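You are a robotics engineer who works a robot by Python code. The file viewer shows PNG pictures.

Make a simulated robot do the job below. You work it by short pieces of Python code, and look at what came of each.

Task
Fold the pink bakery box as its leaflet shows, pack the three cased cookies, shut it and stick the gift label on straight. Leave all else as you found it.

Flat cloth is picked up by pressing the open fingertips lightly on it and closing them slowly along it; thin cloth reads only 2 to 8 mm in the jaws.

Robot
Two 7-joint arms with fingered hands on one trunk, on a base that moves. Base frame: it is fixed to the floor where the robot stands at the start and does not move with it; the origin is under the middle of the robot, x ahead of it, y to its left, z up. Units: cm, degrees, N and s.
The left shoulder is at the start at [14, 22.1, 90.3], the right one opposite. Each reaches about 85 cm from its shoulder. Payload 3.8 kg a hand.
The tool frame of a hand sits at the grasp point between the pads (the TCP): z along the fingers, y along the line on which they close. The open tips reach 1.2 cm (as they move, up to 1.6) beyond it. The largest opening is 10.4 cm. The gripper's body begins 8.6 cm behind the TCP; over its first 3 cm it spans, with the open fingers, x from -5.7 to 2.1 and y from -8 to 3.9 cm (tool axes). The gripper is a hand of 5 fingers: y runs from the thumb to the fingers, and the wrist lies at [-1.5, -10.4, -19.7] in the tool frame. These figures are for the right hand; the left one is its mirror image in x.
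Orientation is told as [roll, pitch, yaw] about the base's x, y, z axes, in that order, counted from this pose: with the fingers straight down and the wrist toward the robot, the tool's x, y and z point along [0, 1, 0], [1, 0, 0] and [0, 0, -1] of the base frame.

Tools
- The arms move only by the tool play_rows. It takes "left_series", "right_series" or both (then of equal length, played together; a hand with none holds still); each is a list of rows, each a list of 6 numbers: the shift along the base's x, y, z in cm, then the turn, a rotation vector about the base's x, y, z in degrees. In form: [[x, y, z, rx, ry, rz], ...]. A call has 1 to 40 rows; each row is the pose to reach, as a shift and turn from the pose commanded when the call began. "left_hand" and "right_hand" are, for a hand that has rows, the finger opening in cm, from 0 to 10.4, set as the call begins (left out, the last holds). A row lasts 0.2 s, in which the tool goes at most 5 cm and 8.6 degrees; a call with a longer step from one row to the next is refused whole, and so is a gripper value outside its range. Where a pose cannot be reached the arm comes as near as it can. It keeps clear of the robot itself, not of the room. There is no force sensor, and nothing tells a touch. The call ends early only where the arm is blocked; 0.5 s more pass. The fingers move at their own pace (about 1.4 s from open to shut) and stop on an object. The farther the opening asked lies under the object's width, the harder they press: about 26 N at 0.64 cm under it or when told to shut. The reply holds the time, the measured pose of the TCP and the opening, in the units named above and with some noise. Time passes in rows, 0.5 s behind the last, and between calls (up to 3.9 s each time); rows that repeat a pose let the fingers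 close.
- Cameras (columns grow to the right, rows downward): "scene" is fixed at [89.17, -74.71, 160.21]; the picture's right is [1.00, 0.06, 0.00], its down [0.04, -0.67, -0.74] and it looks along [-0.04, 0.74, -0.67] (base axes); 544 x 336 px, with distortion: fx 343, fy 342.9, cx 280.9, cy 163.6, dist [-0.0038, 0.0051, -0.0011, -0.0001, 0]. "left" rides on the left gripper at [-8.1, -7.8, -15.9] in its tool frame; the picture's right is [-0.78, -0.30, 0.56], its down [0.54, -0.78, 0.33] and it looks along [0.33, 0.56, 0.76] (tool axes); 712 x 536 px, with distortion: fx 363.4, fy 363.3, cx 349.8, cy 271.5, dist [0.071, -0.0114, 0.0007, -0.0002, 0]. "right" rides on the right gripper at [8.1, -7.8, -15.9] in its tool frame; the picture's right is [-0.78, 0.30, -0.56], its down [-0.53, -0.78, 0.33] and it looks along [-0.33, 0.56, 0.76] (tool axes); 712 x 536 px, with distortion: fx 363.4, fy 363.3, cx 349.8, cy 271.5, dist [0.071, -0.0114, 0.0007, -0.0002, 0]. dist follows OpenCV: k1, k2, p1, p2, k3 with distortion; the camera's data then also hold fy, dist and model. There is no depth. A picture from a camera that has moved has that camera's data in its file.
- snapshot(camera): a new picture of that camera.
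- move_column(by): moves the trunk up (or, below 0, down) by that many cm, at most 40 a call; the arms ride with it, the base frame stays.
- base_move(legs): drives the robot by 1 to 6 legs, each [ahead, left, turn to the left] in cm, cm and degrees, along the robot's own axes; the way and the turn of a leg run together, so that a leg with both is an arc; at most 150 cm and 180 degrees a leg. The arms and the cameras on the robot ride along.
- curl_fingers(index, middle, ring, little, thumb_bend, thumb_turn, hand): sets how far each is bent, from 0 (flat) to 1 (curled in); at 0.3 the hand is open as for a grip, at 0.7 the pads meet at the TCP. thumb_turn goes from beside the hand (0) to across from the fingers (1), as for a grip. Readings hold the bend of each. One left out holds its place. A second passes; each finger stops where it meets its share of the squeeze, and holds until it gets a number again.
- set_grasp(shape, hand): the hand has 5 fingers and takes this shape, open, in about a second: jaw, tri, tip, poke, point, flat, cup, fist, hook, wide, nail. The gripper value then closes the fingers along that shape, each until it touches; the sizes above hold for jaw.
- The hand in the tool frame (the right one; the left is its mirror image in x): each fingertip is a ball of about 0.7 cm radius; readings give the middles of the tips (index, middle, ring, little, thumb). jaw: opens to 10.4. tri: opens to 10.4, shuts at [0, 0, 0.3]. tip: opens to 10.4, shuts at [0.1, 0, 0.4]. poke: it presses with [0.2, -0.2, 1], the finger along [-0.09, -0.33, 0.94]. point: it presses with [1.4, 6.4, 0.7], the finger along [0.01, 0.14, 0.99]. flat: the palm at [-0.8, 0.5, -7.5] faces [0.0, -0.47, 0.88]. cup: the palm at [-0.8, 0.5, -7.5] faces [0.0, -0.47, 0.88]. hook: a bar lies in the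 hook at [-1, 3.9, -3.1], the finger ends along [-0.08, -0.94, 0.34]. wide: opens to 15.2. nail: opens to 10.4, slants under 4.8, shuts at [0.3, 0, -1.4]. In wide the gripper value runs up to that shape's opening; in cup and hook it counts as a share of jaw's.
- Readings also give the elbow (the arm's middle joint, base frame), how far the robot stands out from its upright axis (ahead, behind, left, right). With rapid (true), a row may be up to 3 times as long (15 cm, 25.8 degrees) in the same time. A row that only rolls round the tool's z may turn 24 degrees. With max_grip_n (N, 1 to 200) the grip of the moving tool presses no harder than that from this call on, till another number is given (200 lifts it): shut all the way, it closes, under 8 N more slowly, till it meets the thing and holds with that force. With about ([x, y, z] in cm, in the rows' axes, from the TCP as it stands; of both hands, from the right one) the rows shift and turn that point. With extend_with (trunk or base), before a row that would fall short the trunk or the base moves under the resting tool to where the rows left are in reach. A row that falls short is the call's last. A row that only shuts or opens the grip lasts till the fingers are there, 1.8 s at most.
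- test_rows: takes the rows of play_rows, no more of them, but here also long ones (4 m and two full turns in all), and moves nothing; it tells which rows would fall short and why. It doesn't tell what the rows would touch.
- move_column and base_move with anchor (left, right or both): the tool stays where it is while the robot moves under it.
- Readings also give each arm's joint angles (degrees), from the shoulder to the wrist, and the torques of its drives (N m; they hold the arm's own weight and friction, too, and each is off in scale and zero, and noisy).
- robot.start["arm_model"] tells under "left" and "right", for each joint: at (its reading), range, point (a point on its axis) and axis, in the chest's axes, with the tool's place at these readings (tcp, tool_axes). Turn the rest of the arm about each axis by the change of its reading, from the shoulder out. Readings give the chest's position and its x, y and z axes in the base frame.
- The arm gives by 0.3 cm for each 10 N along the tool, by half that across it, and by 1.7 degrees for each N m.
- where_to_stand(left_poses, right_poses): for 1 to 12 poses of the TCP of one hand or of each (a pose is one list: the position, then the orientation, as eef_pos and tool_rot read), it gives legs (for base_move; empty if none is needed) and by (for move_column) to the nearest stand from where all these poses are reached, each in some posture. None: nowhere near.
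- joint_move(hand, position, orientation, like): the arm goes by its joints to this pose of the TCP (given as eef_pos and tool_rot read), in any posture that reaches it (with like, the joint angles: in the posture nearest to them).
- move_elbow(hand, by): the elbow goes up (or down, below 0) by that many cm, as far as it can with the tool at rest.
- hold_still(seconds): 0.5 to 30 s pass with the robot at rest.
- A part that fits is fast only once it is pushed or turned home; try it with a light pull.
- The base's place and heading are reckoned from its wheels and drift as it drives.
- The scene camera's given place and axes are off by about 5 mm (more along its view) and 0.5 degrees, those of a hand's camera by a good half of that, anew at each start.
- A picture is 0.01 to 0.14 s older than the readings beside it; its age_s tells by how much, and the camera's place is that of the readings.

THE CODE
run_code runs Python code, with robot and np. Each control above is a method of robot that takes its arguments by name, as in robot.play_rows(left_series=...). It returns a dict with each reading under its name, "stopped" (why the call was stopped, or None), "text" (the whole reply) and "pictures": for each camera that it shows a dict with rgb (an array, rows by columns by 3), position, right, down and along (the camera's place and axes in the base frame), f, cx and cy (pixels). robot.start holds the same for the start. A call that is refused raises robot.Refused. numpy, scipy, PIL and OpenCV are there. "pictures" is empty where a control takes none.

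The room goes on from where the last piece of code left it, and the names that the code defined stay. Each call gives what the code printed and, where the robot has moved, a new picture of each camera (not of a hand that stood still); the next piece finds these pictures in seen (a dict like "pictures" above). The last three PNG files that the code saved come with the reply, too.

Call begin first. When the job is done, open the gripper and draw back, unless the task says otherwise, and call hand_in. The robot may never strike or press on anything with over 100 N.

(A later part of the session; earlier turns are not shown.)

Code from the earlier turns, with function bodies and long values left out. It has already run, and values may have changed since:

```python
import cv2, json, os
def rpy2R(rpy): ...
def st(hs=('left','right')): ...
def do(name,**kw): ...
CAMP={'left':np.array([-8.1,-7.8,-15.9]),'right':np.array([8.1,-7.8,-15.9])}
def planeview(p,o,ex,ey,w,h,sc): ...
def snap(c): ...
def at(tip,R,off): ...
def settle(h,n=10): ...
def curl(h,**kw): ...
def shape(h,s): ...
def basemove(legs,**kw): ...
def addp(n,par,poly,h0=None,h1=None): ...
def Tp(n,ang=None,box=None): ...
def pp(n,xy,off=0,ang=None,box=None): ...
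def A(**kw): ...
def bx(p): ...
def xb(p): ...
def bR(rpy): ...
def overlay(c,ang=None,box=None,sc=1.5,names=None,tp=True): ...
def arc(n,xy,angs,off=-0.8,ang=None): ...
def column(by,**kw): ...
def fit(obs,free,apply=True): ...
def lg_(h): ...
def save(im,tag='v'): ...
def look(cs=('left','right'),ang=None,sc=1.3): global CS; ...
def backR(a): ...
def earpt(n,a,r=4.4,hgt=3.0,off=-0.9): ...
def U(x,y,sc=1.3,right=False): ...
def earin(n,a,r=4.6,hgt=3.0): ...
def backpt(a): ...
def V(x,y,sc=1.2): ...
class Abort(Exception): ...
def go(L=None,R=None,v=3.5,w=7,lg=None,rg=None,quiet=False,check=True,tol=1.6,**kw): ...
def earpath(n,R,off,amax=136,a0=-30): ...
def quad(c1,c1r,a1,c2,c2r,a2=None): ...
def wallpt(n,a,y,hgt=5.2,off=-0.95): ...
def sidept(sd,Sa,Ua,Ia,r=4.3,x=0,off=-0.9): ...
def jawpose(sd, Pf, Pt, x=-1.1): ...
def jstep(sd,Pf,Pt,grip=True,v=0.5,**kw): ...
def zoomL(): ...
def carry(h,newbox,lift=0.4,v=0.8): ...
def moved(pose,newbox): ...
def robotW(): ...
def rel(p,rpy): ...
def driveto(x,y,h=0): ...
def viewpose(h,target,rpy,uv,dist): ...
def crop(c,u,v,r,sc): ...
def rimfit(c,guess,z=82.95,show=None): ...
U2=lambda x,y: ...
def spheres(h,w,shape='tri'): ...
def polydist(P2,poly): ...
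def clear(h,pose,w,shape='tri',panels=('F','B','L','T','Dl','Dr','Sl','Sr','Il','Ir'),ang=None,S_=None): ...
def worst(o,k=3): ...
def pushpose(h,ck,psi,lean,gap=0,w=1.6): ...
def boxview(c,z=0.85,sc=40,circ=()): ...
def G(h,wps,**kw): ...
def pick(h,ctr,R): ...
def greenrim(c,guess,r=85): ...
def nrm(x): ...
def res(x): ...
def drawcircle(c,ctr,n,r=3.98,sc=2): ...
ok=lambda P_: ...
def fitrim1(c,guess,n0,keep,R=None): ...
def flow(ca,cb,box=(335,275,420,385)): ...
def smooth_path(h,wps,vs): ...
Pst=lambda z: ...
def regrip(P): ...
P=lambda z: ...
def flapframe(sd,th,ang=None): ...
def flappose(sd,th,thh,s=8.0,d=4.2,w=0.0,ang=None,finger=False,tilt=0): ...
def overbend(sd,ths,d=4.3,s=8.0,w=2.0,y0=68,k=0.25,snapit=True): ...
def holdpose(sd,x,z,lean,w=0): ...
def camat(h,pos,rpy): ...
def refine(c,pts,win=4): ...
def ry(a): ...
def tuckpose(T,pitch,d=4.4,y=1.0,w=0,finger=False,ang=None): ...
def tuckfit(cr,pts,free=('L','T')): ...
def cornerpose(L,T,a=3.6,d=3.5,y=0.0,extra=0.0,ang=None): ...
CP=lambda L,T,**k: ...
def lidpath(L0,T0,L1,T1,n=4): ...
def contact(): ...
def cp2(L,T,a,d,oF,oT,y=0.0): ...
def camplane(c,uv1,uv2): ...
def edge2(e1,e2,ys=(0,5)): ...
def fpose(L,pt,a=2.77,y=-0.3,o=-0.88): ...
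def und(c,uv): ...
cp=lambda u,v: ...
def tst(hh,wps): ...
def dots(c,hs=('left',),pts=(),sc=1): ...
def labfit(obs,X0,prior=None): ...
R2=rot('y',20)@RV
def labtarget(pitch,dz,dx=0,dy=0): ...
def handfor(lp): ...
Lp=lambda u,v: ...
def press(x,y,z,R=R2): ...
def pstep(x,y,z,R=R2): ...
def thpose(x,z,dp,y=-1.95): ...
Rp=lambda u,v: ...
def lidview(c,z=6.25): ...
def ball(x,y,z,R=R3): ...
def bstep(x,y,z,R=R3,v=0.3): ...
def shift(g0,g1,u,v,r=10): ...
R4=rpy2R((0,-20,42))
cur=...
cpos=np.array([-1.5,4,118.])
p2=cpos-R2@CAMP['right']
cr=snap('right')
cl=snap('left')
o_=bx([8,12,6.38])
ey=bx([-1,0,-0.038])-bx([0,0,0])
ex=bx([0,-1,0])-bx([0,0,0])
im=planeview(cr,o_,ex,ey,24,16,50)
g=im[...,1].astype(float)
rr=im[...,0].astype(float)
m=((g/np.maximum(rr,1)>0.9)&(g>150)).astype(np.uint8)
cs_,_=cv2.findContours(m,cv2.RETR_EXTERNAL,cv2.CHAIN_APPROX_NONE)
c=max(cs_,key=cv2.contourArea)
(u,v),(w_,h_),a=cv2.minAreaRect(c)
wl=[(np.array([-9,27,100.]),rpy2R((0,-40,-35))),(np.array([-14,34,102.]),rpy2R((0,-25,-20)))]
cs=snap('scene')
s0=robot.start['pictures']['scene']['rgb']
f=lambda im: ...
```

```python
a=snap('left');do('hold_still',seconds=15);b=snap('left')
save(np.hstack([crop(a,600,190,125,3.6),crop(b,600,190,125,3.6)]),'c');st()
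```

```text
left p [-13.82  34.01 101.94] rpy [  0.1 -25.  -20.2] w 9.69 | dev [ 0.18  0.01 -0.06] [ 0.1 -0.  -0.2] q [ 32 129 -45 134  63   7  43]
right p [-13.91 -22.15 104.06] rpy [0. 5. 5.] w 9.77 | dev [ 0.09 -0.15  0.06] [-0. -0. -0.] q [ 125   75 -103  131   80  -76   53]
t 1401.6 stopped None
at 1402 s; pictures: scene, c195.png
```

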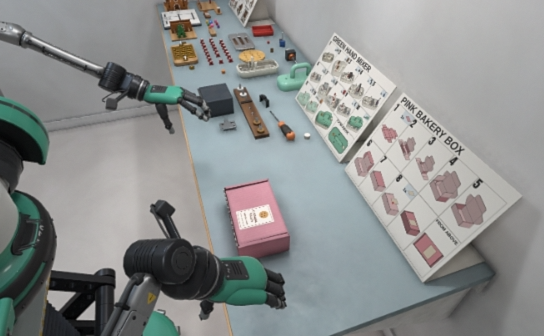

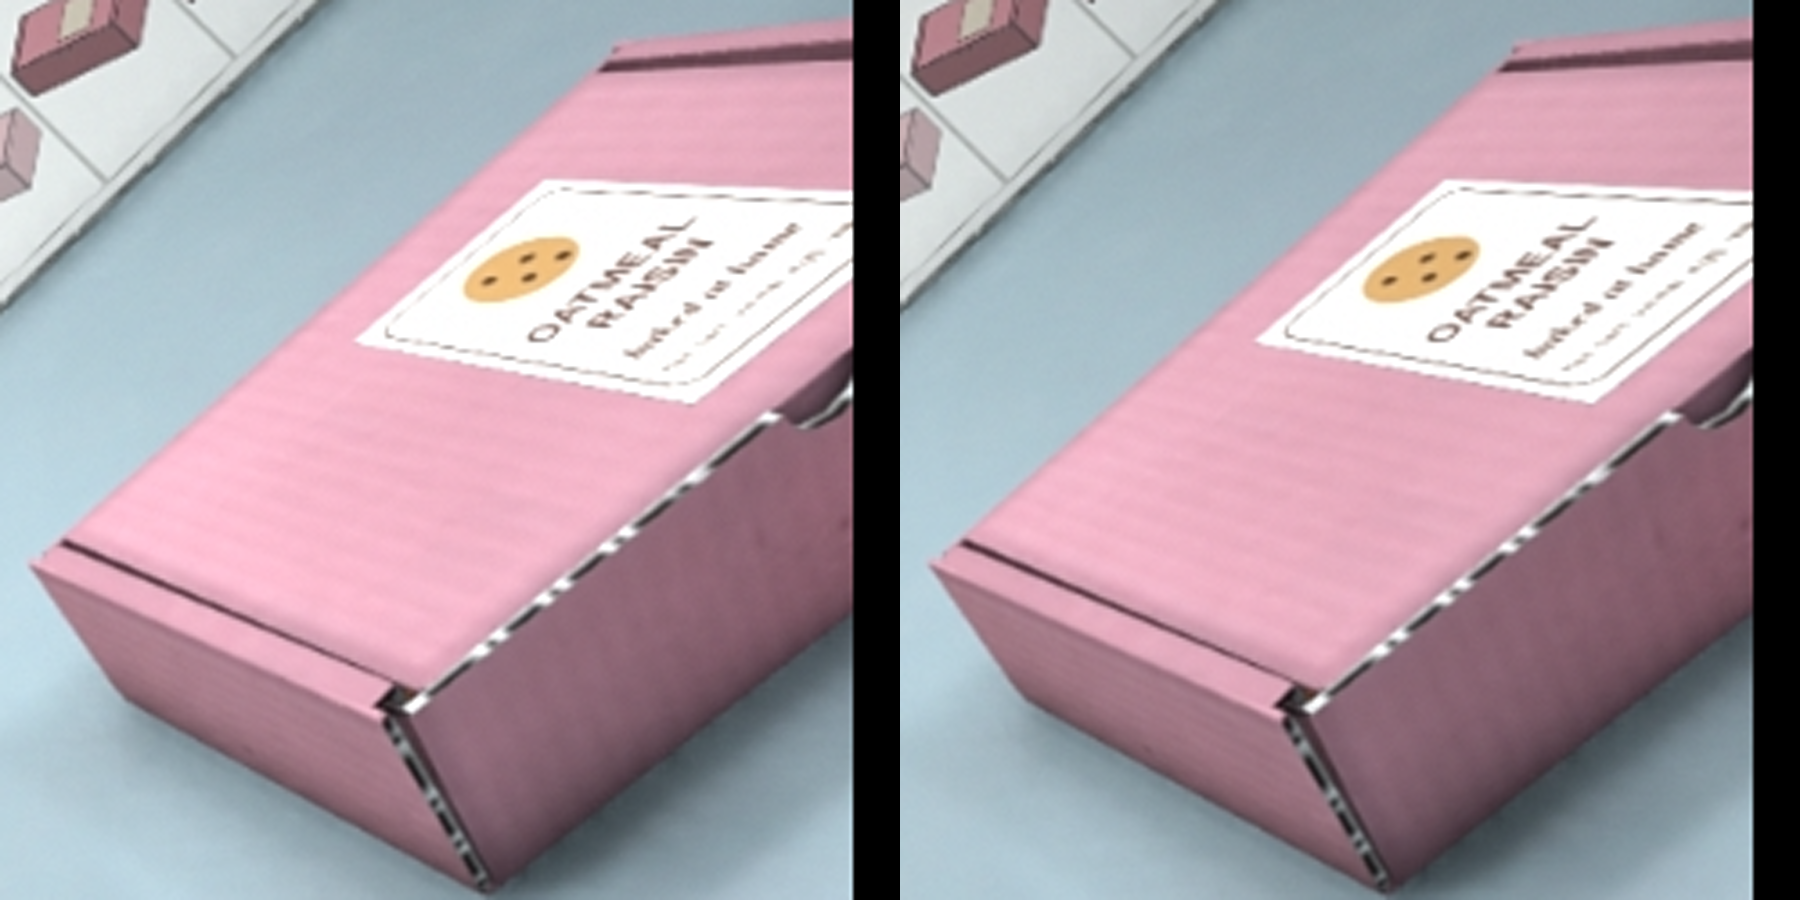

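Request:
hand_in()

```text
Handed in.
```

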